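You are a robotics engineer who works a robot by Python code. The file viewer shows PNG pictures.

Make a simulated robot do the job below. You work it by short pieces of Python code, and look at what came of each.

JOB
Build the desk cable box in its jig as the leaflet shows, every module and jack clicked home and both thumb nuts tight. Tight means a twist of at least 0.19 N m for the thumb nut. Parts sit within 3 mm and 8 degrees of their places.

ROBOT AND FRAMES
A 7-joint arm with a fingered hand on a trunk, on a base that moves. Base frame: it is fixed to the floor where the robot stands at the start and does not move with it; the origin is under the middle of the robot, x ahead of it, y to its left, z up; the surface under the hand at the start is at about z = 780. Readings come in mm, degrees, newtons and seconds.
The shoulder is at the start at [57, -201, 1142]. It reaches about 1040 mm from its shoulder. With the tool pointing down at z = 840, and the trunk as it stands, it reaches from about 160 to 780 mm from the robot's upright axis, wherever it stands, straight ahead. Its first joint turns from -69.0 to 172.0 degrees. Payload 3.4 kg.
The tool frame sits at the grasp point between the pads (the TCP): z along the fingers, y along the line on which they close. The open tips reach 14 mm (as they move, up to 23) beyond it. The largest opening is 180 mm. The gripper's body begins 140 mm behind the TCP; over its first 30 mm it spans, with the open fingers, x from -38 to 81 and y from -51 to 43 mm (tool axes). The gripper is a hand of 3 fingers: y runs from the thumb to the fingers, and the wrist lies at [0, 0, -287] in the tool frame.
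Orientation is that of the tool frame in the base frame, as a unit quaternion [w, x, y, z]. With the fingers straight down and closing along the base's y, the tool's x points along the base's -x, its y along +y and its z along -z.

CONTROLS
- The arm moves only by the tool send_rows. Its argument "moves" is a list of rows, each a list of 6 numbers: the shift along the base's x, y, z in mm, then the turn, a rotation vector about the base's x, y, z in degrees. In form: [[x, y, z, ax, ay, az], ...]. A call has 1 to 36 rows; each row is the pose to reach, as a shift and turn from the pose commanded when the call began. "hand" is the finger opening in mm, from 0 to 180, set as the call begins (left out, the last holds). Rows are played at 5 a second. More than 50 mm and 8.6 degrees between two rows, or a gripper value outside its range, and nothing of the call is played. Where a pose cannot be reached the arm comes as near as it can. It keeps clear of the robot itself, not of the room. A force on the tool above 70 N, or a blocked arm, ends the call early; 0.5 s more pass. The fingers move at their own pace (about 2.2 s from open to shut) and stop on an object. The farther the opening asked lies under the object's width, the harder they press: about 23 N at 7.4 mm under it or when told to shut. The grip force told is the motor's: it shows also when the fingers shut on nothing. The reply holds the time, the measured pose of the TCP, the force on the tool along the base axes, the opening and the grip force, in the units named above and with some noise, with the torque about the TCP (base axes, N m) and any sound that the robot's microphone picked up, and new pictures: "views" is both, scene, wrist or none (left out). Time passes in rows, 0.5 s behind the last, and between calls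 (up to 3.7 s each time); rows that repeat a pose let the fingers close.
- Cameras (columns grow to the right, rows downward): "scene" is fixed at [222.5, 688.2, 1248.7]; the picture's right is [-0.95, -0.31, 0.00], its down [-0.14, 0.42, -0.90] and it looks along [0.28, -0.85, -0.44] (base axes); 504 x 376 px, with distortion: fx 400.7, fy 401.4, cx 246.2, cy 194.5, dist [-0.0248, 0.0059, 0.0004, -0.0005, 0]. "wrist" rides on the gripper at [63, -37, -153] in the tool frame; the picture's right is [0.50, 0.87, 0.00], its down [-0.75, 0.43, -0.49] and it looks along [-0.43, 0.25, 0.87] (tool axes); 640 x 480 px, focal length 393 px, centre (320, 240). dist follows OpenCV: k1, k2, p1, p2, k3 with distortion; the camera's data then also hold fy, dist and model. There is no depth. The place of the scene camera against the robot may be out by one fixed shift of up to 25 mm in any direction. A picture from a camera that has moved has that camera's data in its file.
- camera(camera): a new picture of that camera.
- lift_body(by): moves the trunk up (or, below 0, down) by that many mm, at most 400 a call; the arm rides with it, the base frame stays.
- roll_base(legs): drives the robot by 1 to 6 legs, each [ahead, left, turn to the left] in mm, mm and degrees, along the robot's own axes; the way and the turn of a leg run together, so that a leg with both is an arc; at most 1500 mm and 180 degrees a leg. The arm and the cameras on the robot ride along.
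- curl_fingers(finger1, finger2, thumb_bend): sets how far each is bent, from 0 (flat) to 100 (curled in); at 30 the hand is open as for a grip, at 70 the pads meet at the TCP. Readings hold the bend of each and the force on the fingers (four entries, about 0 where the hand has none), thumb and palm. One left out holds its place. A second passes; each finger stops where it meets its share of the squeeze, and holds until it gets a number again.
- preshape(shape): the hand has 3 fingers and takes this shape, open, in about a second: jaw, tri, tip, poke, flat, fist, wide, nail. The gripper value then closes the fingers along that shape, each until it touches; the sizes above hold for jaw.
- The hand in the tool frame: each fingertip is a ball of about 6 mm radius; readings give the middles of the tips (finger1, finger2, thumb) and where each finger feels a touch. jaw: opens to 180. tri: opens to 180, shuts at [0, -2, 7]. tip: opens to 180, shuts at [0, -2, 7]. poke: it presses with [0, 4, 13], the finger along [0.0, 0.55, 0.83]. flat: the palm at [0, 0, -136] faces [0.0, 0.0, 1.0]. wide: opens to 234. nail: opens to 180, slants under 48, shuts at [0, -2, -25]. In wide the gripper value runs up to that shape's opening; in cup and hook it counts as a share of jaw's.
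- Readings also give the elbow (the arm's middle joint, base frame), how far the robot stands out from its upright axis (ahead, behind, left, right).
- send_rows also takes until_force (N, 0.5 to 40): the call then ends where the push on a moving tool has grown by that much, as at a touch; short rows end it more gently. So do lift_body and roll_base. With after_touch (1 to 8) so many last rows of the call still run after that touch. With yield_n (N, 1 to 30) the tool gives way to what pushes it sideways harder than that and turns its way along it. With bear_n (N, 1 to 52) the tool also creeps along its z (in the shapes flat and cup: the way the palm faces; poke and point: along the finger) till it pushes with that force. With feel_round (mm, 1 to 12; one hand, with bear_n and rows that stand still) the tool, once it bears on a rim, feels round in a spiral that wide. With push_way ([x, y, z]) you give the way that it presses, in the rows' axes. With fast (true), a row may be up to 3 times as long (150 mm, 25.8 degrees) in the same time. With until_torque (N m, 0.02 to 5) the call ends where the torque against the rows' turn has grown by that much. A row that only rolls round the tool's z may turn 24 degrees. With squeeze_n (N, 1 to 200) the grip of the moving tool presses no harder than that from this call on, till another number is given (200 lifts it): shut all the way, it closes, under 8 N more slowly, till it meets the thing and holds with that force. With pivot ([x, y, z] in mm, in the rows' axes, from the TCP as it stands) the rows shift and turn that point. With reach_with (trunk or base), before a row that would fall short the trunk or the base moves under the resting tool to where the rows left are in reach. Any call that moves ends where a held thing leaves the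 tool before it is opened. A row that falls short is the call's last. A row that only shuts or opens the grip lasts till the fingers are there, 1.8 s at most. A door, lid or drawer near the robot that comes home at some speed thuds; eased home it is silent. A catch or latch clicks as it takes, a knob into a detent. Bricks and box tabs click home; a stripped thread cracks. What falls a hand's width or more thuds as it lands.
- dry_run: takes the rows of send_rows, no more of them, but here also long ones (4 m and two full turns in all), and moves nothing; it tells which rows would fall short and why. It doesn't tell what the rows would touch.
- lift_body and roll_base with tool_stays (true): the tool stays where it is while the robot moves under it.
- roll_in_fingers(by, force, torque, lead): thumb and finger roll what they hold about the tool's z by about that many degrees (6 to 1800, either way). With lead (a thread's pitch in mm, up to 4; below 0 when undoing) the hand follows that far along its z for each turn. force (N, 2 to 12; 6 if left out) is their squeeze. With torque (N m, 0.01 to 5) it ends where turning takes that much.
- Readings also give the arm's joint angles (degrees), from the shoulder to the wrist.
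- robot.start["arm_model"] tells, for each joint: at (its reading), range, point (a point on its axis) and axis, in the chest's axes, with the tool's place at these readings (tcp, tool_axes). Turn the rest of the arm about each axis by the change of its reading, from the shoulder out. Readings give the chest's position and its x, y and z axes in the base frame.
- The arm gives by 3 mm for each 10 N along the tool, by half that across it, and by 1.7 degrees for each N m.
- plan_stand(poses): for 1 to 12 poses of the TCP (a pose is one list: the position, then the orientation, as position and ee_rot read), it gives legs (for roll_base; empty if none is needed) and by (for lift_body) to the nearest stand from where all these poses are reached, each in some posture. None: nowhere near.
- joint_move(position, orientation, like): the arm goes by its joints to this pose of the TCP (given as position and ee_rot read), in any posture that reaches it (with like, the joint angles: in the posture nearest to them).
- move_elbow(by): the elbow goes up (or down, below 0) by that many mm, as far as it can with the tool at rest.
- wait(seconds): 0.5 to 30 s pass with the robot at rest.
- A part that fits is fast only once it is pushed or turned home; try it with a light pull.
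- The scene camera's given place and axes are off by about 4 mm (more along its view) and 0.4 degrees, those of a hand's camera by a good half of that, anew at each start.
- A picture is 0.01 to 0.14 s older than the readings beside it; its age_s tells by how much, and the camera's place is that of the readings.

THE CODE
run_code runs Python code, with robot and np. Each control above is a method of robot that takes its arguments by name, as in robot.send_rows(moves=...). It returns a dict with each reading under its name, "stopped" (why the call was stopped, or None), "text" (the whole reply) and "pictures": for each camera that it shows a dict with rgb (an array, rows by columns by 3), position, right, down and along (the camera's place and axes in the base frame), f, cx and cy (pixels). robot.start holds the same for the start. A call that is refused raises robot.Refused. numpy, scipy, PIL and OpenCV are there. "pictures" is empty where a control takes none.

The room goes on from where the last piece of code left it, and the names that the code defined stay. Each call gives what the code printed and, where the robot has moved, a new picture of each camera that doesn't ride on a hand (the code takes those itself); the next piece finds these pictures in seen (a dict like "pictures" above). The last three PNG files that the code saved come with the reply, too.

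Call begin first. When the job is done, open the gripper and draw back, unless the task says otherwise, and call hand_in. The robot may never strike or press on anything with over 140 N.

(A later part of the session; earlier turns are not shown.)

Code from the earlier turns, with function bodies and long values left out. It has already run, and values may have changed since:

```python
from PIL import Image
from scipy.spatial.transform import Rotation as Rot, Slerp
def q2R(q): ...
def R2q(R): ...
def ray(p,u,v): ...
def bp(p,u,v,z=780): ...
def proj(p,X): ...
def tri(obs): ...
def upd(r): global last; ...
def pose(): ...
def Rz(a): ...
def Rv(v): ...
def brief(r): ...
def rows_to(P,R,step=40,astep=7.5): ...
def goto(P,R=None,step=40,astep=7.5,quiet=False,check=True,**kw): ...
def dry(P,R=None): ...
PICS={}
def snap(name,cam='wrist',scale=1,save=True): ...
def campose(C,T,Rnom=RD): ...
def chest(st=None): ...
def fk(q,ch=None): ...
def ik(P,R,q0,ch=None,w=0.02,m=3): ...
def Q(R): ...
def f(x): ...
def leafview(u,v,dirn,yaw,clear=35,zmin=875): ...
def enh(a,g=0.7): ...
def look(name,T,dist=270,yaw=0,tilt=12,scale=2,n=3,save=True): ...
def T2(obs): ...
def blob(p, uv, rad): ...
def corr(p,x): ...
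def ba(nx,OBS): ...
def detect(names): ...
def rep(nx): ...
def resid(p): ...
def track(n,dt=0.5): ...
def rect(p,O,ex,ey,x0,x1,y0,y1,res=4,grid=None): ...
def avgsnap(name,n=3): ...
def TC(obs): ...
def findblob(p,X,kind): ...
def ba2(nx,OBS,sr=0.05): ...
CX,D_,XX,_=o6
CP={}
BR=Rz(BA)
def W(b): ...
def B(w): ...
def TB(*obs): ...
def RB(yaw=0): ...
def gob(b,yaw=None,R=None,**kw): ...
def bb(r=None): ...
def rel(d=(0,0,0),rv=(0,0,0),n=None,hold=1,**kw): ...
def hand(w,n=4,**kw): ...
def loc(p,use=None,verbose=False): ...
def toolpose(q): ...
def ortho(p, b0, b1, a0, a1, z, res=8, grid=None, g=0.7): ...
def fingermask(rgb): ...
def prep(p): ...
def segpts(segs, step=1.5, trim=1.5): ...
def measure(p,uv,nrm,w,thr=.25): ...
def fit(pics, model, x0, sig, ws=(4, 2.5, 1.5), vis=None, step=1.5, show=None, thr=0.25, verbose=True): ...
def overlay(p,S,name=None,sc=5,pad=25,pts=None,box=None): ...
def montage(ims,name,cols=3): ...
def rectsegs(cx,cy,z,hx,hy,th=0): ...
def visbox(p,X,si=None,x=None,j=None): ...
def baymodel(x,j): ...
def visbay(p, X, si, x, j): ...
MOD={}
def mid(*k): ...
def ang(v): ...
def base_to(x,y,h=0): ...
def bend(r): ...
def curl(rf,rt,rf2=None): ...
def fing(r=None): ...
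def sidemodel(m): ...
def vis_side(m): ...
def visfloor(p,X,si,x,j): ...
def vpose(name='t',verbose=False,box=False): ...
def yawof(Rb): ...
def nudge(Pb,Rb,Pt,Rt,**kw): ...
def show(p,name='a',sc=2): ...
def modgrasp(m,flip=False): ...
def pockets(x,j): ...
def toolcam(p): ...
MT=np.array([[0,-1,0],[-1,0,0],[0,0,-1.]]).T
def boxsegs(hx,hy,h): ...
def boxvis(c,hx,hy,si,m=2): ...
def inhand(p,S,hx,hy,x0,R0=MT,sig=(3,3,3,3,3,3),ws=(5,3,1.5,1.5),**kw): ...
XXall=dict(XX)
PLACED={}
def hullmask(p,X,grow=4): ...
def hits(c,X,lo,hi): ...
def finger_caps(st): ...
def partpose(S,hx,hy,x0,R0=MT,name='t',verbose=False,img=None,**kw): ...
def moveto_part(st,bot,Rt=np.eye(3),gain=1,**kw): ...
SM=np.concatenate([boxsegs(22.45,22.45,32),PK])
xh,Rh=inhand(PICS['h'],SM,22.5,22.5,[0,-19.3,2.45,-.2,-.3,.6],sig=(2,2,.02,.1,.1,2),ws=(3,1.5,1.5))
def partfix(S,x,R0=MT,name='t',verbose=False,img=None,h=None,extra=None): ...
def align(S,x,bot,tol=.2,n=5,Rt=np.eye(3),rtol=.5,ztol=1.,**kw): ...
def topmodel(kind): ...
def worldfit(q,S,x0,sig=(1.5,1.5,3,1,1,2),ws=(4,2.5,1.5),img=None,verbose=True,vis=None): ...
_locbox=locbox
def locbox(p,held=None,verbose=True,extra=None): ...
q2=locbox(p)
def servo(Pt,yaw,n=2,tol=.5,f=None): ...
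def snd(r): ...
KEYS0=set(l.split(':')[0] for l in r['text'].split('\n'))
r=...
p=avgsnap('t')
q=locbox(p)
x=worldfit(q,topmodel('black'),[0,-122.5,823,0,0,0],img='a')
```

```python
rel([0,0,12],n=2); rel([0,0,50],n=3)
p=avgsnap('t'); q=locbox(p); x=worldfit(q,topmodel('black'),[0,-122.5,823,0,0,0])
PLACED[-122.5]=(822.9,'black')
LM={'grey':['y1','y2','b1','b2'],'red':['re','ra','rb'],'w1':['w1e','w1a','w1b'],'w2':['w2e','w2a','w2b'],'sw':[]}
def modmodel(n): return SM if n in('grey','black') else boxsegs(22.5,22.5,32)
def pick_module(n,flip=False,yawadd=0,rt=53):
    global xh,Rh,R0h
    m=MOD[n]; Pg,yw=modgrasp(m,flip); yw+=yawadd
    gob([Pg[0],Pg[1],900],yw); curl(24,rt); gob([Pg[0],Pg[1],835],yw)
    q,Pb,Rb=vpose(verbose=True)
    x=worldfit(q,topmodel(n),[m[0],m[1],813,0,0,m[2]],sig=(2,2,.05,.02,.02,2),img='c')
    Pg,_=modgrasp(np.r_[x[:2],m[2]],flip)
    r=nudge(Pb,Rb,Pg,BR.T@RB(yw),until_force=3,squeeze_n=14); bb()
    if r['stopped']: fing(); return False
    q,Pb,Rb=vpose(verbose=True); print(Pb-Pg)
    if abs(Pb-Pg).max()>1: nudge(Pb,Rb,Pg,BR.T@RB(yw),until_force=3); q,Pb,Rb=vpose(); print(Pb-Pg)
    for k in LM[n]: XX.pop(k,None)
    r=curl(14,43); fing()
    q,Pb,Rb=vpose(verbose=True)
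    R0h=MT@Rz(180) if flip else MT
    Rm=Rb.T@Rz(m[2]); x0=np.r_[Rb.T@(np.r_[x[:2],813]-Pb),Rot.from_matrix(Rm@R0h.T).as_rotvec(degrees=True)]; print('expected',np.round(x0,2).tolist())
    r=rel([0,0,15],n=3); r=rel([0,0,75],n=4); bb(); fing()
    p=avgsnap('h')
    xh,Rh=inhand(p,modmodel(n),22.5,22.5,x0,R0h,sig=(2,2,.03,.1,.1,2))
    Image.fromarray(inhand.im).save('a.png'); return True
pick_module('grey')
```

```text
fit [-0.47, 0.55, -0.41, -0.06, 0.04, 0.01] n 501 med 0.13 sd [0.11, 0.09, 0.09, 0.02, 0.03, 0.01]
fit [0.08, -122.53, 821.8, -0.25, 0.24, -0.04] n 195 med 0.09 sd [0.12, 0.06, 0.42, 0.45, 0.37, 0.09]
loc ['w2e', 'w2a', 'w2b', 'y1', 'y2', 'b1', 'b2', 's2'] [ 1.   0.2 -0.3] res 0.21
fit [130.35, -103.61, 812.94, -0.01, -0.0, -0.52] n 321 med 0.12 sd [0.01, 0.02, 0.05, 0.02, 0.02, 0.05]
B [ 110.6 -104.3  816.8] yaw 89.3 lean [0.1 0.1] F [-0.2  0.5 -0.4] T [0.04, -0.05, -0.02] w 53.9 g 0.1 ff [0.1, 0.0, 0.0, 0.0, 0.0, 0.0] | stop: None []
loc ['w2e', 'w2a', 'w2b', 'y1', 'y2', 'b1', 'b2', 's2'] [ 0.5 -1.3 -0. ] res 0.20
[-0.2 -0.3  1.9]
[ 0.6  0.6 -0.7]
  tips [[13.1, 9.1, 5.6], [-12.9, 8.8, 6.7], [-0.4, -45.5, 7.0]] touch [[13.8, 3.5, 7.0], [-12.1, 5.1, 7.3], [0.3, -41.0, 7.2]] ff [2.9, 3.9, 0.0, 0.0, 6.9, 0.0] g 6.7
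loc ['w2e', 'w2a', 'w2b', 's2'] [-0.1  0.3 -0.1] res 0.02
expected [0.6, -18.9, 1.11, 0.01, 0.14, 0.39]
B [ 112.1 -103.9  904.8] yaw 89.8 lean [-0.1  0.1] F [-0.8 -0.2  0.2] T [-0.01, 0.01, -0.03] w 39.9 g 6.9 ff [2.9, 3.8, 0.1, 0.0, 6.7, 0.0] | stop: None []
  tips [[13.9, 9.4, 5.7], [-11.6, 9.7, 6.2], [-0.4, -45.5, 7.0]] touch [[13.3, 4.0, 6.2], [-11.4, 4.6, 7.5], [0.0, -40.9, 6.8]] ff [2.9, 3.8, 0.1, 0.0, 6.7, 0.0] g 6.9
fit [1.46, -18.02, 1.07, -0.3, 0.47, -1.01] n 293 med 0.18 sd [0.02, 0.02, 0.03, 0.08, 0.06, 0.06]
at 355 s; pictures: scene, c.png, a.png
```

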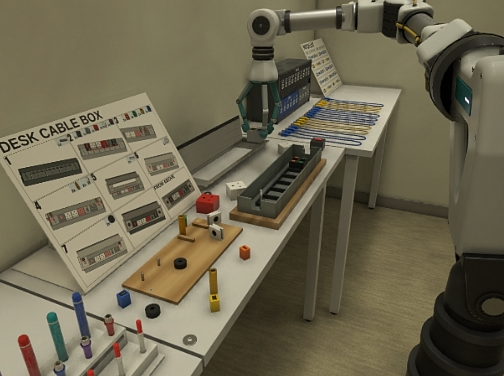

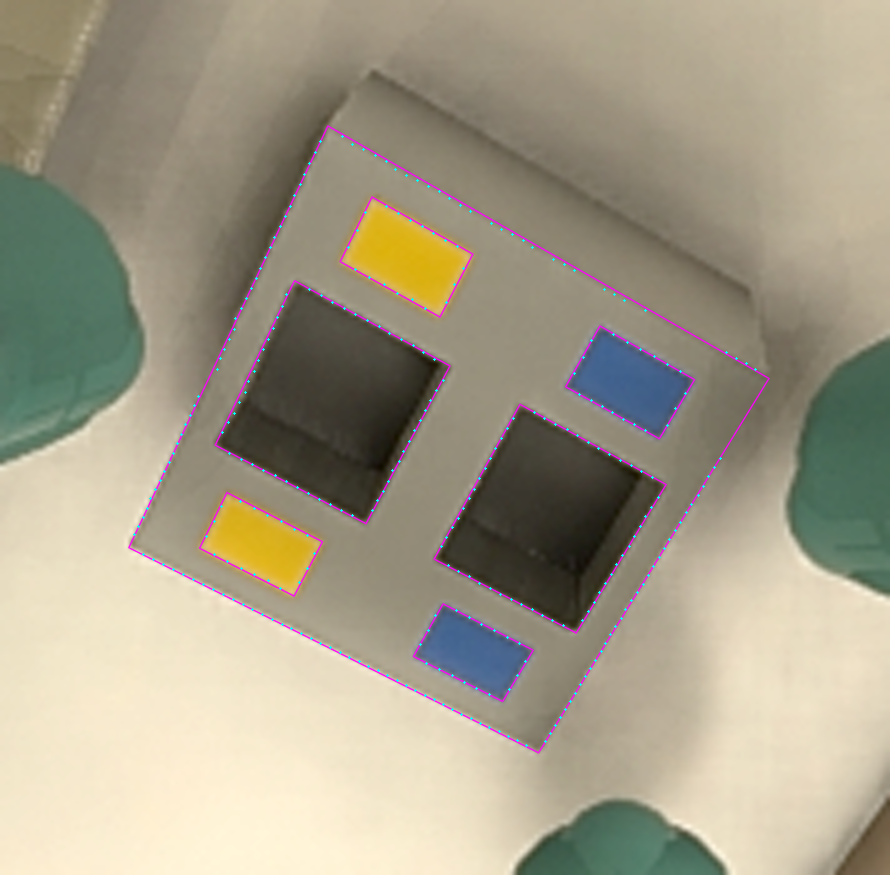

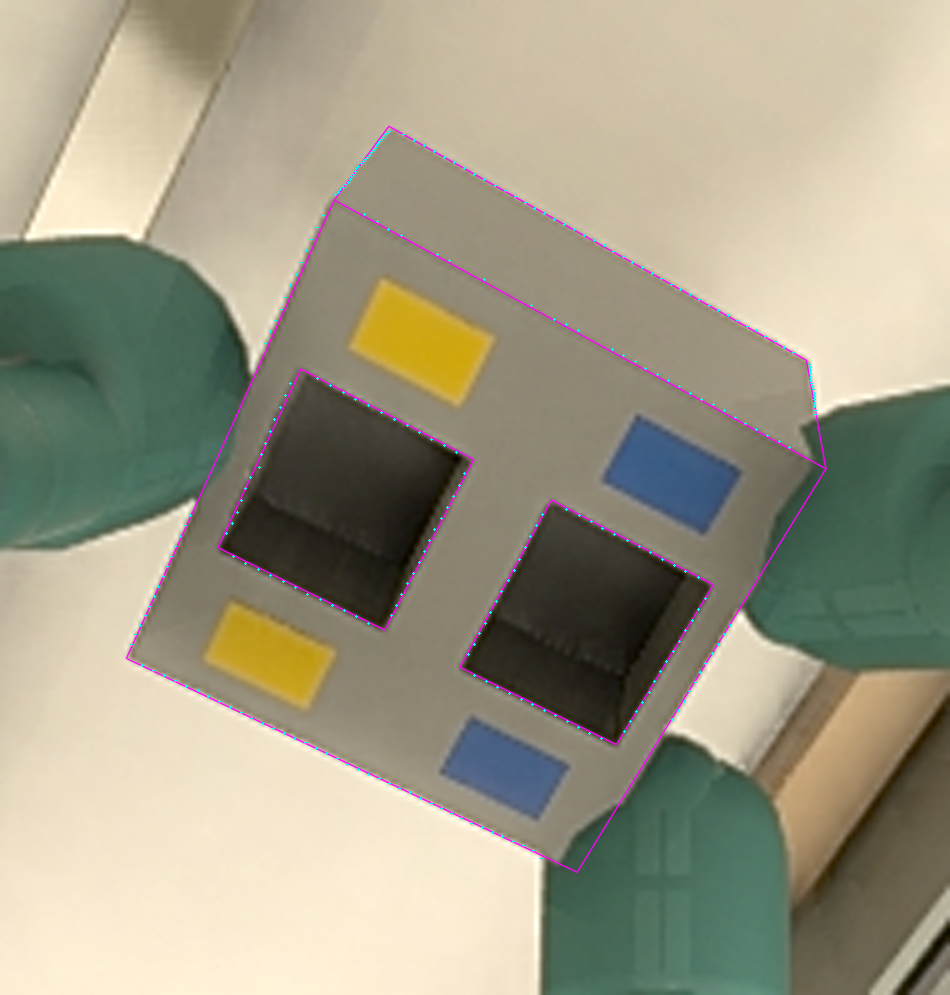

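```python
PLACED[-122.5]=(822.0,'black')
def place_module(n,a,yaw=90):
    S=modmodel(n); off=RB(yaw)@xh[:3]; off=BR.T@off
    gob([-off[0],a-off[1],905],yaw); gob([-off[0],a-off[1],878],yaw)
    st=partfix(S,xh,R0h)
    r=moveto_part(st,[0,a,826],until_force=4)
    if r['stopped']: bb(); return False
    st=partfix(S,xh,R0h)
    r=moveto_part(st,[0,a,806],until_force=4)
    if r['stopped']: bb(); return False
    st=align(S,xh,[0,a,803.6],img='a',R0=R0h)
    if abs(st['bot'][:2]-[0,a]).max()>.35: print('not aligned'); return False
    r=rel([0,0,-8],n=8,until_force=3.5); bb(); fing()
    st=partfix(S,xh,R0h)
    x=worldfit(st['q'],topmodel(n),np.r_[st['top'],0,0,0],img='b')
    return st['bot'][2]<799.3
def release_module(n,a):
    r=curl(17.5,49); bb(); fing()
    r=rel([0,0,30],n=4)
    p=avgsnap('t'); q=locbox(p,verbose=False); x=worldfit(q,topmodel(n),[0,a,830.5,0,0,0],img='b',ws=(5,3,2,1.5))
    return x
ok=place_module('grey',-73.5); print(ok)
if ok: x=release_module('grey',-73.5)
```

```text
top [-1.49, -73.44, 876.46] bot [-1.88, -73.82, 844.46] rot [-0.67, 0.7, 1.25] | tcp [-19.5 -72.1 877.7] read [-20.3 -72.8 877.5]
top [-1.41, -74.08, 858.19] bot [-1.21, -74.08, 826.19] rot [-0.01, -0.35, -0.65] | tcp [-19.4 -72.1 859.1] read [-18.5 -71.6 860. ]
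top [1.75, -72.65, 838.51] bot [1.85, -72.61, 806.51] rot [0.07, -0.19, 0.44] | tcp [-16.3 -71.  839.4] read [-16.8 -70.9 841.4]
top [0.36, -73.14, 834.98] bot [0.17, -73.17, 802.98] rot [-0.05, 0.33, -0.07] | tcp [-17.6 -71.3 836.1] read [-17.7 -70.5 835.3]
top [-0.01, -73.63, 835.42] bot [-0.19, -73.65, 803.42] rot [-0.04, 0.32, -0.07] | tcp [-18.  -71.8 836.5] read [-18.1 -70.9 835.7]
B [-19.5 -71.8 829.6] yaw 89.0 lean [0.1 0.4] F [2.4 0.8 2. ] T [0.01, -0.05, 0.0] w 40.1 g 6.7 ff [2.5, 3.2, 0.0, 0.1, 7.4, 0.0] | stop: stopped in row 9: the force on the tool changed by as much as was asked; the commanded pose now lies on the row's line, as far along as the tool got []
  tips [[12.7, 8.5, 5.7], [-11.6, 9.7, 6.2], [-0.4, -45.5, 7.0]] touch [[12.8, 4.1, 6.0], [-12.0, 3.7, 6.3], [-0.6, -41.0, 6.8]] ff [2.5, 3.2, 0.0, 0.1, 7.4, 0.0] g 6.7
top [-0.33, -73.81, 829.38] bot [-0.43, -73.82, 797.38] rot [-0.03, 0.17, -0.03] | tcp [-18.3 -72.  830.4] read [-19.5 -71.8 829.6]
fit [0.35, -73.93, 830.62, -0.0, 1.19, 0.55] n 267 med 0.12 sd [0.02, 0.05, 0.14, 0.17, 0.22, 0.07]
True
B [-18.5 -71.6 828.4] yaw 89.0 lean [-0.   0.5] F [-0.9  0.3  0.8] T [-0.02, -0.01, 0.01] w 48.8 g 0.1 ff [0.0, 0.1, 0.1, 0.1, 0.0, 0.1] | stop: None []
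  tips [[16.8, 10.6, 7.3], [-17.0, 9.8, 6.4], [-0.3, -51.0, 7.0]] touch None ff [0.0, 0.1, 0.1, 0.1, 0.0, 0.1] g 0.1
fit [0.43, -73.76, 830.64, -0.06, 1.31, 0.51] n 317 med 0.09 sd [0.02, 0.04, 0.13, 0.19, 0.25, 0.07]
at 371 s; pictures: scene, a.png, b.png
```

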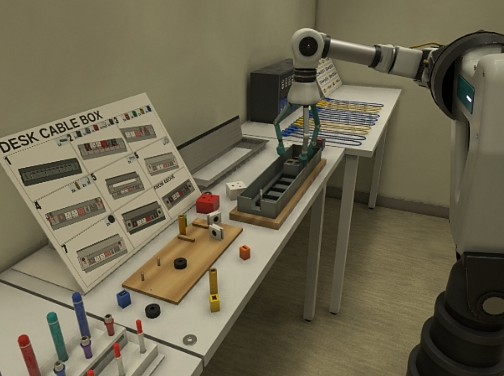

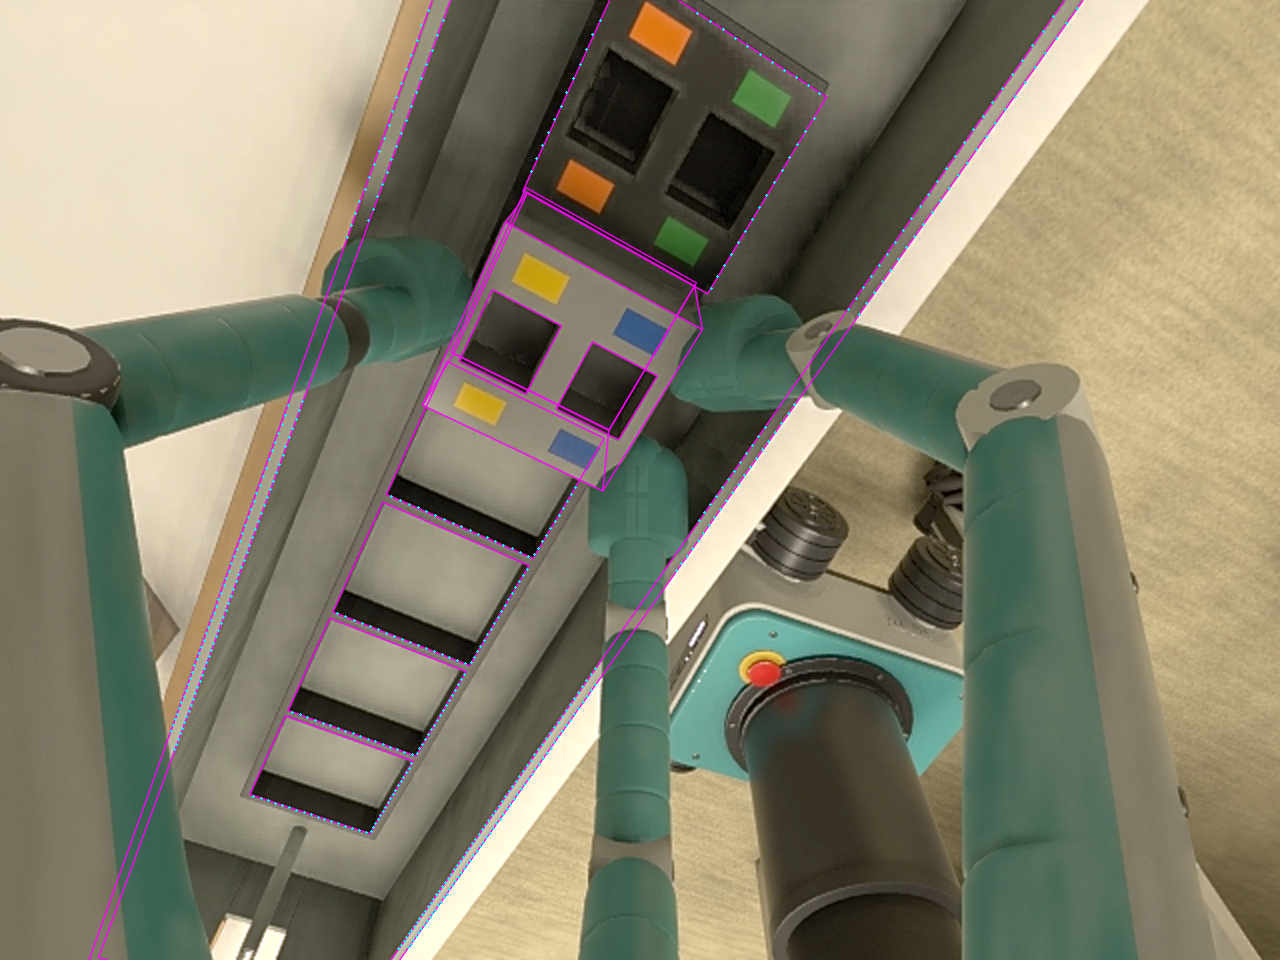

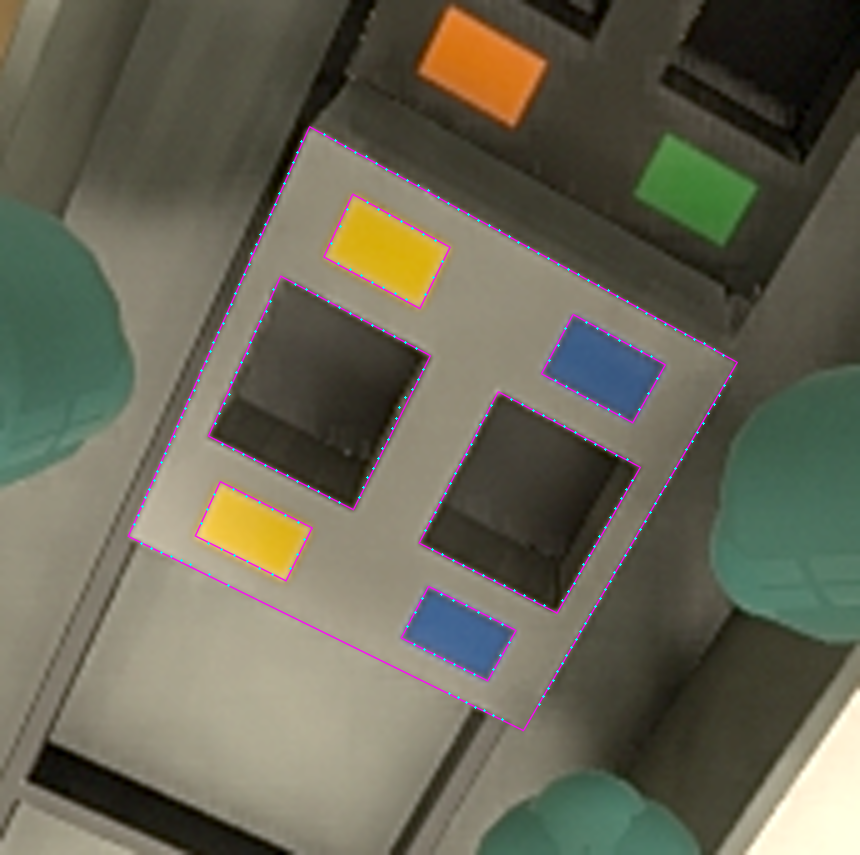

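```python
def press_module(n,a,w=28,s=3.5,yaw=0,db=0):
    gob([db,a+s,885],(yaw+yawof(BR.T@pose()[1]))/2); hand(w,6); gob([db,a+s,885],yaw); gob([db,a+s,853],yaw)
    q,Pb,Rb=servo([db,a+s,849],yaw)
    r=rel([0,0,-7],n=7,until_force=3); bb(); fing()
    heard=False
    for i in range(14):
        r=rel([0,0,-1.5],n=2,hold=1); s_=snd(r); print('  z %.1f'%r['position'][2],np.array(r['force'])@BR,s_)
        if heard: break
        if any('snap' in l or 'click' in l for l in s_): heard=True
        if r['force'][2]>26: break
    rel([0,0,12],n=2); rel([0,0,45],n=3)
    p=avgsnap('t'); q=locbox(p,verbose=False); x=worldfit(q,topmodel(n),[0,a,822.3,0,0,0],img='a')
    if heard: PLACED[a]=(822.0,n)
    return heard
press_module('grey',-73.5)
```

```text
servo [ -0.2 -70.2 848.8]
B [ -1.8 -70.3 843.3] yaw -0.0 lean [0.1 0.2] F [-0.4  1.1  0.9] T [0.02, -0.02, 0.02] w 28.7 g 0.1 ff [0.1, 0.9, 0.0, 0.0, 0.1, 0.1] | stop: stopped in row 8: the force on the tool changed by as much as was asked; the commanded pose now lies on the row's line, as far along as the tool got []
  tips [[17.7, 9.9, 7.1], [-18.3, 11.4, 7.7], [0.3, -20.0, 7.4]] touch [None, [-17.7, 10.1, 15.2], None] ff [0.1, 0.9, 0.0, 0.0, 0.1, 0.1] g 0.1
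  z 843.1 [-0.7  0.3  2.4] []
  z 842.2 [-1.4 -1.3  4.9] []
  z 841.0 [-0.2 -1.   4.4] []
  z 840.6 [-0.4 -0.2  6.5] []
  z 840.3 [-0.2 -0.2  9.5] []
  z 839.8 [ 0.5 -1.1 11.2] []
  z 839.3 [-1.2 -1.6 13.7] []
  z 836.6 [-1.2 -1.8 10.7] []
  z 836.5 [-2.  -0.5 12.2] ['heard: snap']
  z 834.5 [-3.7 -2.8 15. ] []
fit [0.14, -73.48, 821.71, -0.17, -0.1, 0.84] n 236 med 0.10 sd [0.09, 0.05, 0.33, 0.41, 0.31, 0.08]
at 394 s; pictures: scene, a.png
```

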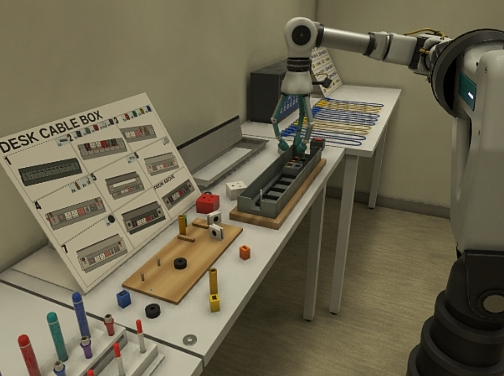

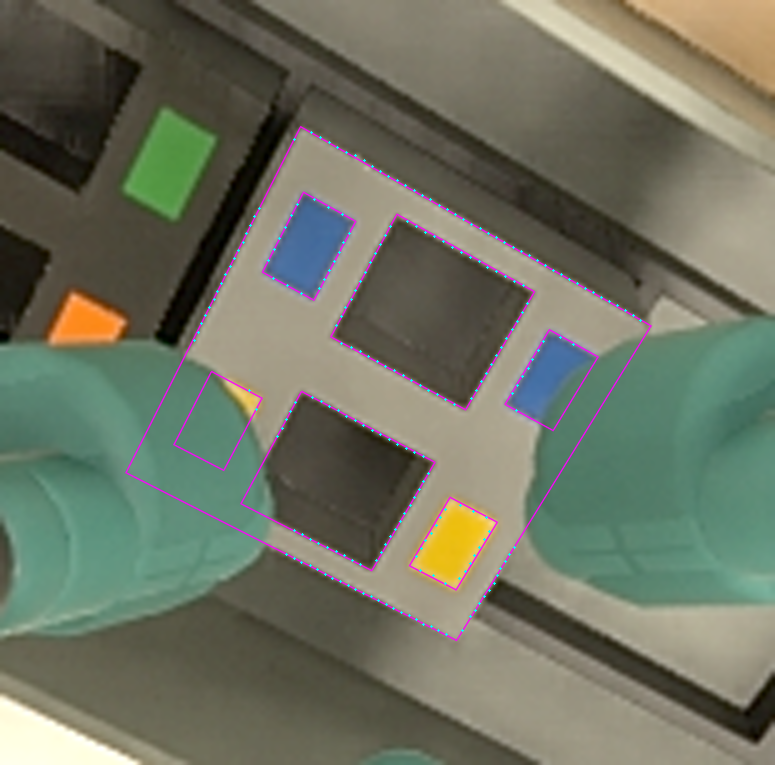

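```python
XXnow=dict(XX); XX=XXall
for n in ['E%d'%i for i in range(8)]+['A1']: CP[n]=loc(PICS[n],verbose=True)
XX=XXnow
for k,o in dict(
 g1a=[('A2',432,455),('A3',835,552),('E4',630,338),('E6',641,551)],
 g1b=[('A2',491,518),('A3',899,637),('E4',583,428),('E6',689,478)],
 sp1=[('A2',609,672),('A3',1031,792),('E4',484,618),('E6',802,299)],
 sp2=[('A1',636,290),('E0',826,355),('E4',832,930)],
 green=[('A2',468,647),('A3',851,754),('E4',423,440),('E6',864,431)],
 orange=[('A1',330,111),('A2',826,294),('E4',898,641),('E6',308,278)],
 yellow=[('A1',752,287),('E0',852,459),('E4',851,944)],
 blue=[('A1',695,686),('E0',426,555)],
 nut1=[('A1',446,470),('A2',887,617),('E0',551,207)],
 nut2=[('A1',755,550),('E0',587,555)],
 washer2=[('A1',914,384),('E0',796,631)],
 pin1=[('A1',438,580),('A2',877,720),('E0',425,241),('E4',522,818)],
 pin2=[('A1',555,634),('A2',982,770),('E0',418,393)],
 brdFR=[('A2',543,297),('E4',813,379),('E6',495,517),('A3',935,416)],
 brdBR=[('A2',419,563),('E4',485,341),('E6',808,502)],
 brdFL=[('A1',712,453),('E0',668,478)],
 scr1=[('A1',628,575),('A2',1036,708),('E0',510,441)],
 scr2=[('E6',649,494),('A2',495,442),('A3',879,553)],
 pen=[('A1',946,890),('E0',356,892)],
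 pen2=[('E0',703,910),('A1',1103,590)],
 ).items(): print(k,*TB(*o))
```

```text
loc ['re', 'ra', 'rb', 's3', 's4'] [-0.7  1.  -1. ] res 0.17
loc ['re', 'ra', 'rb', 's3', 's4'] [ 1.5 -1.1  0.9] res 0.19
loc ['re', 'ra', 'rb', 's3', 's4'] [1.6 1.3 0.1] res 0.09
loc ['w2e', 'w2a', 'w2b', 're', 'ra', 'rb', 's3', 's4'] [ 0.6  1.1 -0.5] res 0.07
g1a [ 75.  245.  804.2] [6.31, 3.34, 3.46, 9.22]
g1b [ 89.  276.4 814.3] [1.55, 2.22, 1.74, 5.46]
sp1 [116.3 338.7 836.8] [0.4, 0.16, 0.29, 0.11]
sp2 [-30.8 470.1 830.4] [1.51, 1.46, 0.78]
green [145.5 289.3 805.6] [0.24, 0.21, 0.54, 0.61]
orange [-37.7 349.2 804.2] [0.78, 0.52, 0.59, 0.45]
yellow [-52.1 506.3 805.5] [0.93, 1.11, 0.27]
blue [ 99.1 565.1 790.1] [0.2, 0.2]
nut1 [ 61.1 434.9 797.7] [1.18, 0.4, 1.3]
nut2 [ 38.2 562.3 778. ] [0.26, 0.26]
washer2 [-52.5 588.8 769.8] [0.34, 0.34]
pin1 [100.1 450.8 805.7] [1.5, 0.44, 1.41, 1.03]
pin2 [100.2 501.2 803.9] [1.19, 0.47, 1.4]
brdFR [ 10.6 255.7 786.7] [0.18, 0.32, 0.34, 0.58]
brdBR [130.  256.2 787. ] [0.16, 0.44, 0.29]
brdFL [ 10.  526.9 777.9] [0.2, 0.2]
scr1 [ 70.2 518.1 787.4] [0.96, 0.43, 1.12]
scr2 [ 69.6 263.1 788.9] [0.19, 0.15, 0.34]
pen [ 98.5 656.  860.7] [0.11, 0.11]
pen2 [-14.8 642.2 865.9] [2.29, 2.29]
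at 394 s; pictures: none, as the robot has not moved
```

```python
gob([0,-60,910],45); gob([100,180,910],95)
ok=pick_module('red'); print(ok)
```

```text
loc ['w2e', 'w2b', 're', 'ra', 'rb', 's3'] [1.4 0.9 0.4] res 0.03
fit [131.92, 197.9, 813.02, 0.0, 0.0, 8.57] n 164 med 0.05 sd [0.02, 0.02, 0.05, 0.02, 0.02, 0.06]
B [112.5 194.4 814.5] yaw 98.8 lean [-0.   0.2] F [-0.1  0.4 -0.1] T [-0.01, 0.02, -0.03] w 53.7 g 0.0 ff [0.0, 0.0, 0.0, 0.0, 0.0, 0.0] | stop: None []
loc ['w2e', 'w2b', 're', 'ra', 'rb', 's3'] [0.5 0.6 1. ] res 0.05
[ 0.2  0.6 -0.7]
  tips [[12.7, 7.8, 6.9], [-11.6, 8.1, 7.3], [0.3, -46.1, 6.6]] touch [[13.1, 3.6, 7.2], [-12.1, 2.6, 6.8], [1.0, -42.2, 6.5]] ff [3.1, 3.6, 0.0, 0.0, 6.7, 0.0] g 6.7
loc ['w2e', 'w2b', 's3'] [0.5 0.6 0.9] res 0.04
expected [0.62, -19.23, 1.23, -0.02, 0.23, 0.18]
B [111.5 195.  904.1] yaw 98.8 lean [0.1 0.2] F [ 0.3 -1.3 -0.8] T [0.03, -0.04, 0.02] w 40.0 g 7.0 ff [3.1, 3.6, 0.0, 0.1, 6.7, 0.0] | stop: None []
  tips [[12.7, 7.8, 6.9], [-11.6, 8.1, 7.3], [0.3, -46.1, 6.6]] touch [[12.5, 3.1, 6.6], [-12.6, 3.6, 6.7], [-0.6, -42.6, 6.7]] ff [3.1, 3.6, 0.0, 0.1, 6.7, 0.0] g 7.0
fit [0.66, -19.02, 1.2, -0.31, 0.65, -0.21] n 206 med 0.13 sd [0.02, 0.02, 0.03, 0.09, 0.05, 0.06]
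True
at 409 s; pictures: scene, c.png, a.png
```

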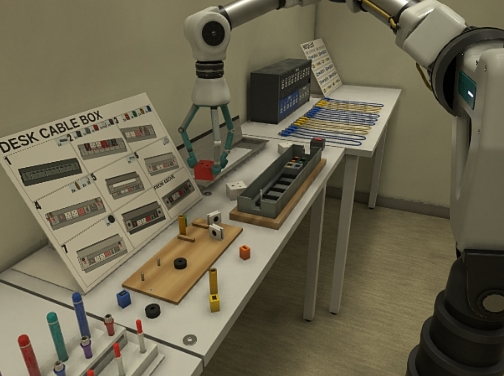

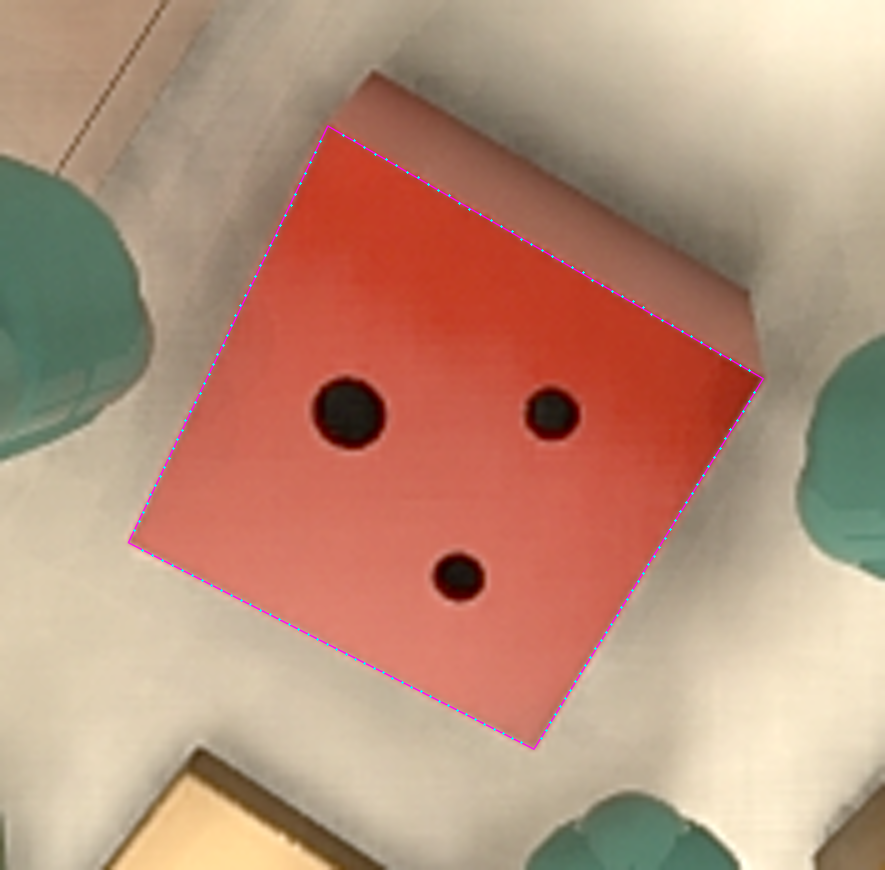

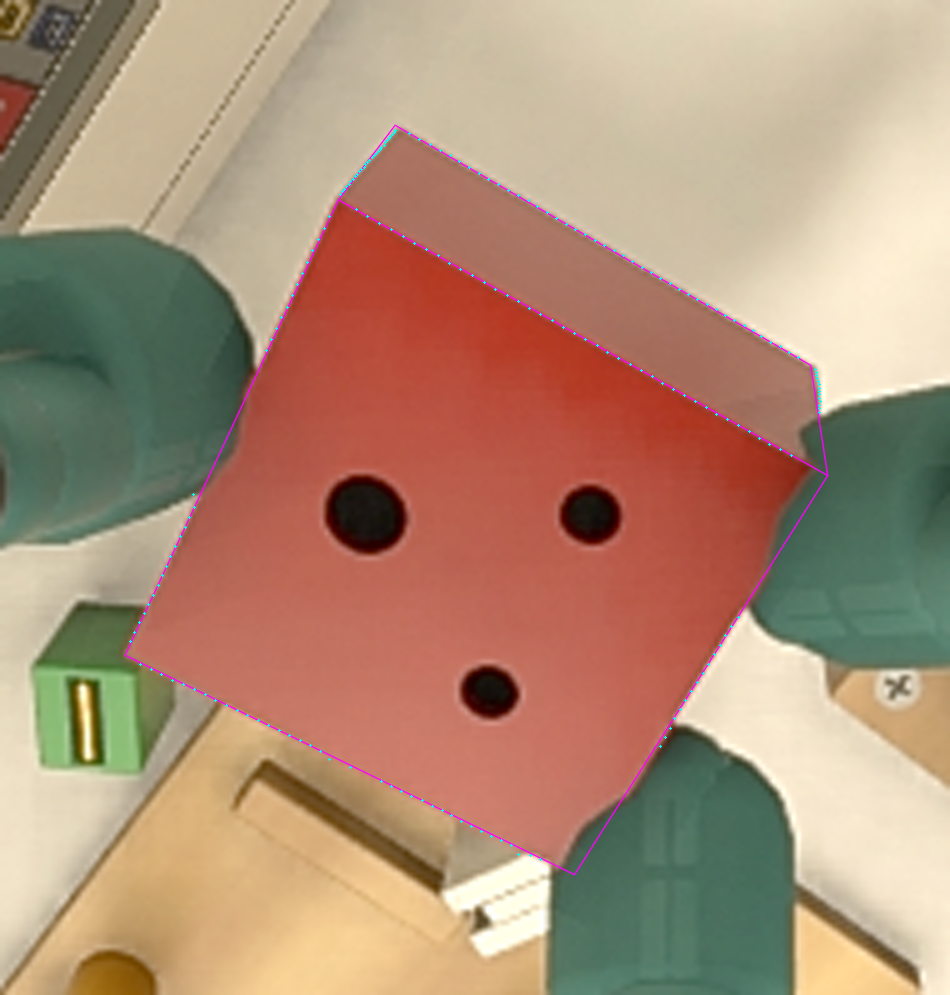

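```python
ok=place_module('red',-24.5); print(ok)
if ok:
    x=release_module('red',-24.5)
    if abs(x[0])<1.5 and abs(x[1]+24.5)<1.5 and x[2]<832.5: print(press_module('red',-24.5))
```

```text
top [-2.01, -24.33, 878.16] bot [-2.25, -24.66, 846.16] rot [-0.58, 0.42, 0.33] | tcp [-21.  -23.7 879.4] read [-21.3 -24.3 878.1]
top [0.72, -24.68, 858.17] bot [0.68, -24.9, 826.17] rot [-0.4, 0.07, -0.15] | tcp [-18.3 -23.9 859.3] read [-18.1 -24.4 859.5]
top [-0.54, -23.55, 837.69] bot [-0.51, -23.37, 805.69] rot [0.32, -0.04, -0.13] | tcp [-19.6 -22.8 838.8] read [-20.3 -22.7 838.6]
top [0.49, -24.6, 835.11] bot [0.48, -24.42, 803.11] rot [0.31, 0.01, -0.13] | tcp [-18.5 -23.8 836.2] read [-19.6 -24.5 835.4]
top [0.06, -25.14, 835.65] bot [0.08, -24.96, 803.66] rot [0.33, -0.05, -0.14] | tcp [-19.  -24.4 836.7] read [-19.9 -24.9 835.9]
top [0.04, -24.36, 835.12] bot [0.05, -24.19, 803.12] rot [0.31, -0.02, -0.13] | tcp [-19.  -23.6 836.2] read [-20.  -24.2 835.4]
top [-0.41, -24.89, 835.58] bot [-0.4, -24.7, 803.58] rot [0.34, -0.02, -0.14] | tcp [-19.4 -24.1 836.7] read [-20.3 -24.4 838.2]
top [0.08, -25.06, 836.16] bot [0.1, -24.88, 804.16] rot [0.31, -0.05, -0.13] | tcp [-18.9 -24.3 837.3] read [-19.8 -24.5 838.7]
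not aligned
False
at 422 s; pictures: scene, a.png
```

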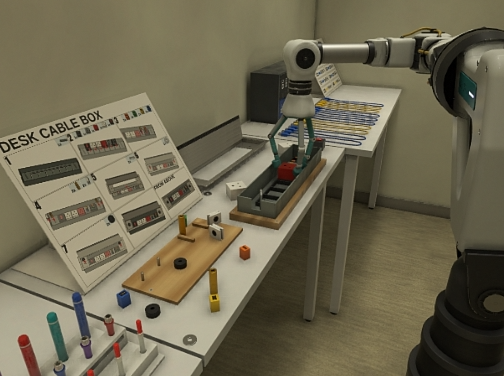

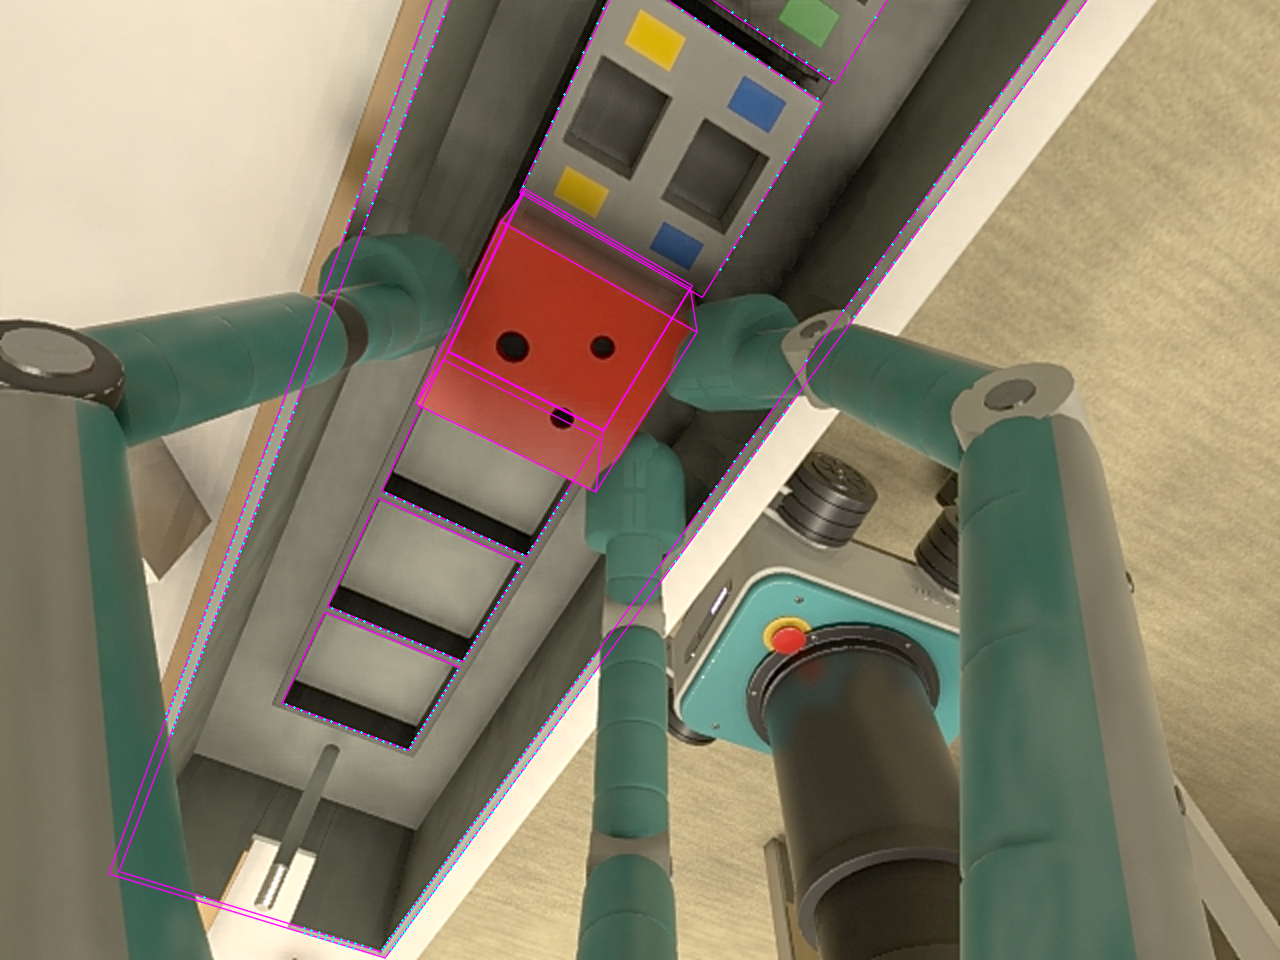

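```python
def insert_module(n,a):
    S=modmodel(n)
    r=rel([0,0,-8],n=8,until_force=3.5); bb(); fing()
    st=partfix(S,xh,R0h)
    x=worldfit(st['q'],topmodel(n),np.r_[st['top'],0,0,0],img='b')
    return st['bot'][2]<799.3 and x[2]<832
ok=insert_module('red',-24.5); print(ok)
if ok:
    x=release_module('red',-24.5)
    if abs(x[0])<1.5 and abs(x[1]+24.5)<1.5 and x[2]<832.5: print(press_module('red',-24.5))
```

```text
B [-19.5 -25.5 832. ] yaw 89.7 lean [0.3 1.1] F [0.9 1.5 0.2] T [-0.02, -0.01, 0.02] w 42.2 g 2.5 ff [0.8, 0.7, 0.0, 0.1, 2.3, 0.0] | stop: stopped in row 9: the force on the tool changed by as much as was asked; the commanded pose now lies on the row's line, as far along as the tool got []
  tips [[13.7, 9.6, 7.6], [-13.5, 9.3, 8.0], [0.1, -47.0, 7.9]] touch [[14.3, 2.5, 7.7], [-14.2, 2.5, 8.4], [-0.5, -41.9, 8.0]] ff [0.8, 0.7, 0.0, 0.1, 2.3, 0.0] g 2.5
top [0.02, -25.4, 830.8] bot [0.06, -25.22, 798.8] rot [0.31, -0.07, -0.12] | tcp [-19.  -24.6 831.9] read [-19.5 -25.5 832.2]
fit [-0.74, -26.04, 832.86, 0.93, -1.16, -0.74] n 117 med 0.06 sd [0.02, 0.08, 0.2, 0.22, 0.35, 0.09]
False
at 425 s; pictures: scene, b.png
```

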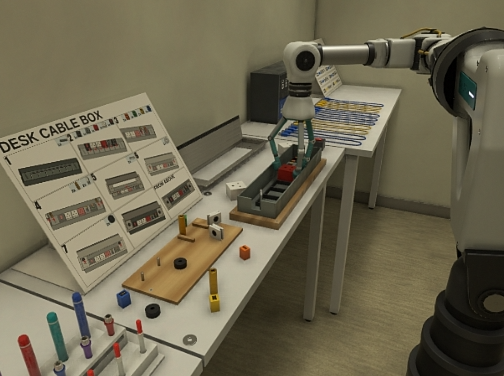

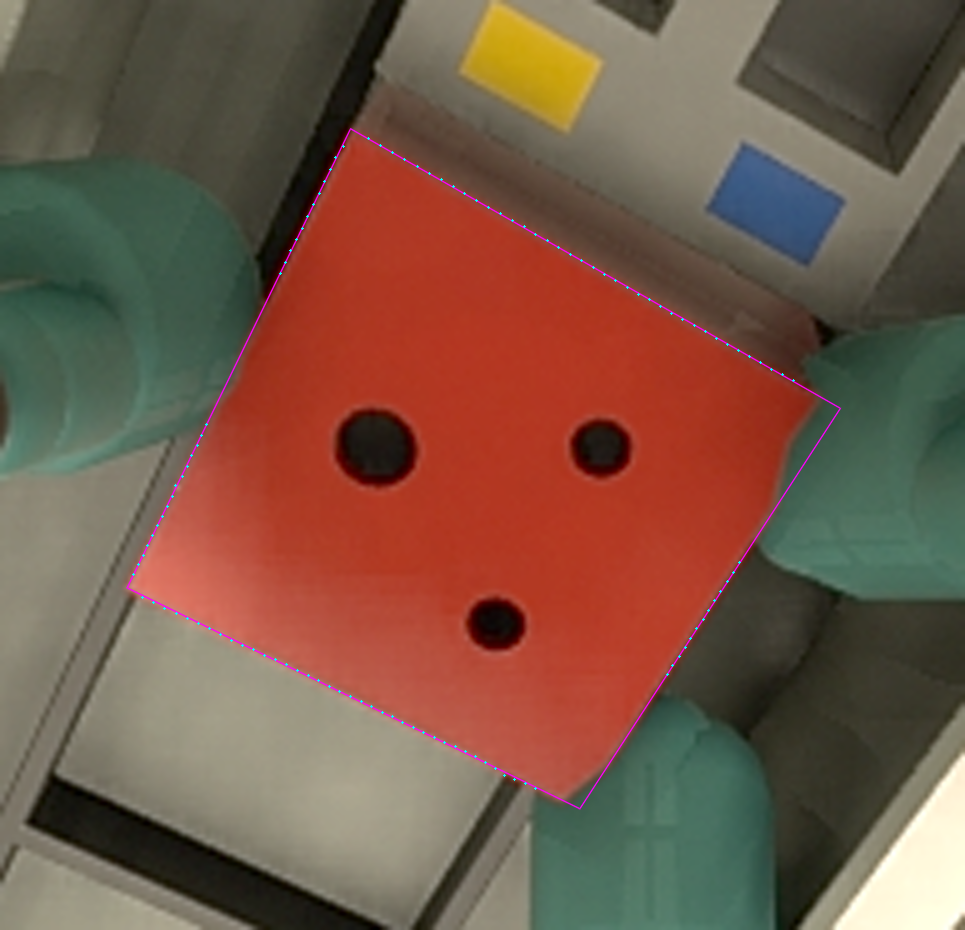

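```python
r=curl(14,43); fing()
r=rel([0,1.0,0.5],n=2); bb()
st=partfix(modmodel('red'),xh,R0h)
x=worldfit(st['q'],topmodel('red'),[0,-25,833,0,0,0],img='b'); print('bot',x[:3]-Rv(x[3:6])[:,2]*32)
```

```text
tips [[14.3, 6.9, 8.0], [-7.7, 8.0, 7.5], [-0.2, -46.5, 7.8]] touch [[14.2, 3.3, 7.9], [-9.3, 2.7, 7.2], [-0.2, -42.0, 7.0]] ff [2.4, 2.2, 0.1, 0.0, 4.7, 0.0] g 4.8
B [-19.7 -23.3 832.1] yaw 89.6 lean [0.4 0.9] F [-0.1 -1.  -0.2] T [-0.05, 0.0, 0.01] w 40.6 g 4.5 ff [2.6, 2.3, 0.1, 0.0, 4.8, 0.0] | stop: None []
top [0.03, -24.3, 831.41] bot [0.11, -24.15, 799.41] rot [0.26, -0.14, -0.19] | tcp [-19.  -23.5 832.5] read [-19.7 -22.8 832. ]
fit [0.66, -26.31, 833.49, 1.12, 0.01, 0.33] n 117 med 0.07 sd [0.03, 0.07, 0.19, 0.22, 0.32, 0.1]
bot [  0.7 -25.7 801.5]
at 427 s; pictures: scene, b.png
```

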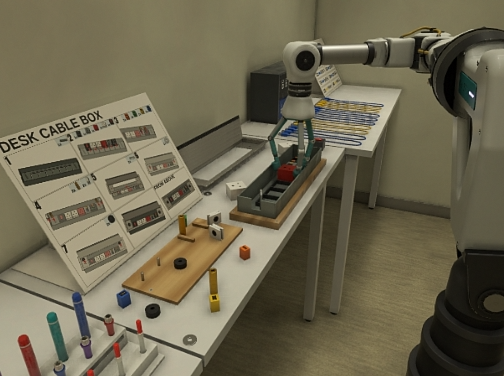

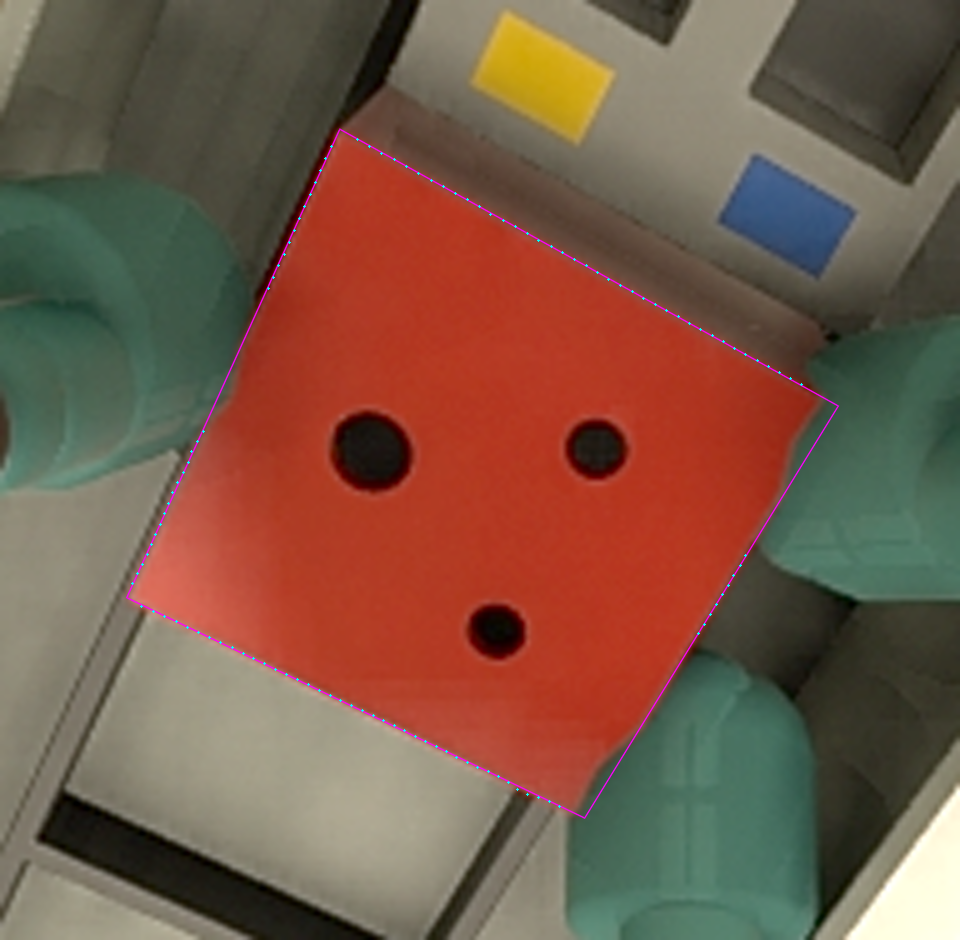

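```python
m=MOD['w2']
for k in ('w2e','w2a','w2b'): print(np.round(Rz(-m[2])@(B(XXall[k])-[m[0],m[1],813]),2).tolist())
def circ(cx,cy,z,r,n=8):
    a=np.arange(n)*2*np.pi/n; rr=r/np.cos(np.pi/n)*(1-(1-np.cos(np.pi/n))*.3); c=np.stack([cx+rr*np.cos(a),cy+rr*np.sin(a),z+0*a],1); return np.stack([c,np.roll(c,-1,0)],1)
_segpts=segpts
def segpts(segs,step=1.5,trim=1.5):
    out=[]
    for i,s_ in enumerate(segs):
        L=np.linalg.norm(np.array(s_[1])-s_[0])
        if L<4.5: out+=[(i,.25),(i,.75)]; continue
        n=max(2,int((L-2*trim)/step)); out+=[(i,t) for t in np.linspace(trim/L,1-trim/L,n)]
    return np.array([o[0] for o in out]),np.array([o[1] for o in out])
xs=fit([CP[n] for n in ('A3','C5','C6','D0','D5','D13')],lambda x,j:W(np.concatenate([circ(x[0],0,x[5],x[1]),circ(x[2],x[3],x[5],x[4]),circ(x[2],-x[3],x[5],x[4])])@Rz(m[2]).T+[m[0],m[1],813]),[9.5,3.5,-7,9.5,2.6,.2],[1]*6,ws=(2,1.5))
HOLES=np.concatenate([circ(xs[0],0,xs[5],xs[1]),circ(xs[2],xs[3],xs[5],xs[4]),circ(xs[2],-xs[3],xs[5],xs[4])])
_topmodel=topmodel
def topmodel(n): return np.concatenate([_topmodel(n),HOLES]) if n in('red','w1','w2') else _topmodel(n)
def refit_inhand(n,st,x0):
    x=worldfit(st['q'],topmodel(n),x0,img='b'); print('bot',x[:3]-Rv(x[3:6])[:,2]*32)
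    Rm=st['Rb'].T@Rv(x[3:6]); return np.r_[st['Rb'].T@(x[:3]-st['Pb']),Rot.from_matrix(Rm@R0h.T).as_rotvec(degrees=True)]
def align(S,x,bot,tol=.2,n=6,Rt=np.eye(3),rtol=.5,ztol=1.,**kw):
    for i in range(n+1):
        st=partfix(S,x,**kw); e=np.array(bot)-st['bot']; er=Rot.from_matrix(Rt@st['Rm'].T).as_rotvec(degrees=True)
        if (abs(e[:2]).max()<tol and abs(e[2])<ztol and abs(er).max()<rtol) or i==n: return st
        r=moveto_part(st,bot,Rt if abs(er).max()>rtol*.7 else st['Rm'],gain=1 if max(abs(e).max(),abs(er).max())>.9 else .6,until_force=4)
        if r['stopped']: bb(); fing(); return st
r=rel([0,0.5,2],n=2)
st=partfix(modmodel('red'),xh,R0h)
xh=refit_inhand('red',st,[0.5,-25.5,835.5,1,0,0]); print(xh)
st=align(modmodel('red'),xh,[0,-24.5,803],R0=R0h)
```

```text
[9.53, 0.01, 0.15]
[-6.98, -9.49, 0.18]
[-6.97, 9.53, 0.18]
fit [9.54, 3.19, -6.97, 9.51, 2.23, 0.14] n 288 med 0.10 sd [0.04, 0.03, 0.03, 0.03, 0.02, 0.08]
top [-0.02, -23.29, 832.92] bot [0.01, -23.1, 800.92] rot [0.34, -0.04, -0.14] | tcp [-19.  -22.5 834. ] read [-19.3 -22.6 834.2]
fit [0.62, -25.24, 835.19, 2.74, -0.5, 0.31] n 164 med 0.12 sd [0.02, 0.07, 0.18, 0.22, 0.3, 0.09]
bot [  0.9 -23.7 803.2]
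[  2.6 -19.7  -1.1   0.1  -1.8  -0.7]
top [0.61, -25.3, 835.16] bot [0.89, -23.76, 803.2] rot [2.74, -0.5, 0.3] | tcp [-19.  -22.6 834. ] read [-19.3 -22.6 834.1]
top [0.01, -23.91, 835.06] bot [0.02, -23.78, 803.06] rot [0.23, -0.03, 0.3] | tcp [-19.7 -21.2 833.9] read [-18.9 -20.5 833.7]
top [-0.04, -23.93, 835.05] bot [-0.03, -23.79, 803.06] rot [0.24, -0.03, 0.29] | tcp [-19.7 -21.3 833.9] read [-19.  -20.5 833.7]
top [-0.12, -25.4, 835.51] bot [-0.13, -25.25, 803.51] rot [0.27, 0.03, 0.28] | tcp [-19.8 -22.7 834.4] read [-20.1 -22.4 834.1]
top [-0.13, -25.4, 835.5] bot [-0.14, -25.25, 803.5] rot [0.27, 0.03, 0.29] | tcp [-19.8 -22.7 834.4] read [-20.1 -22.4 834. ]
top [0.32, -25.07, 834.95] bot [0.32, -24.92, 802.95] rot [0.26, 0.0, 0.26] | tcp [-19.3 -22.4 833.8] read [-20.7 -22.5 834.4]
top [-0.3, -24.7, 834.92] bot [-0.25, -24.58, 802.92] rot [0.21, -0.08, 0.26] | tcp [-20.  -22.  833.8] read [-21.3 -22.2 834.3]
at 437 s; pictures: scene, b.png
```

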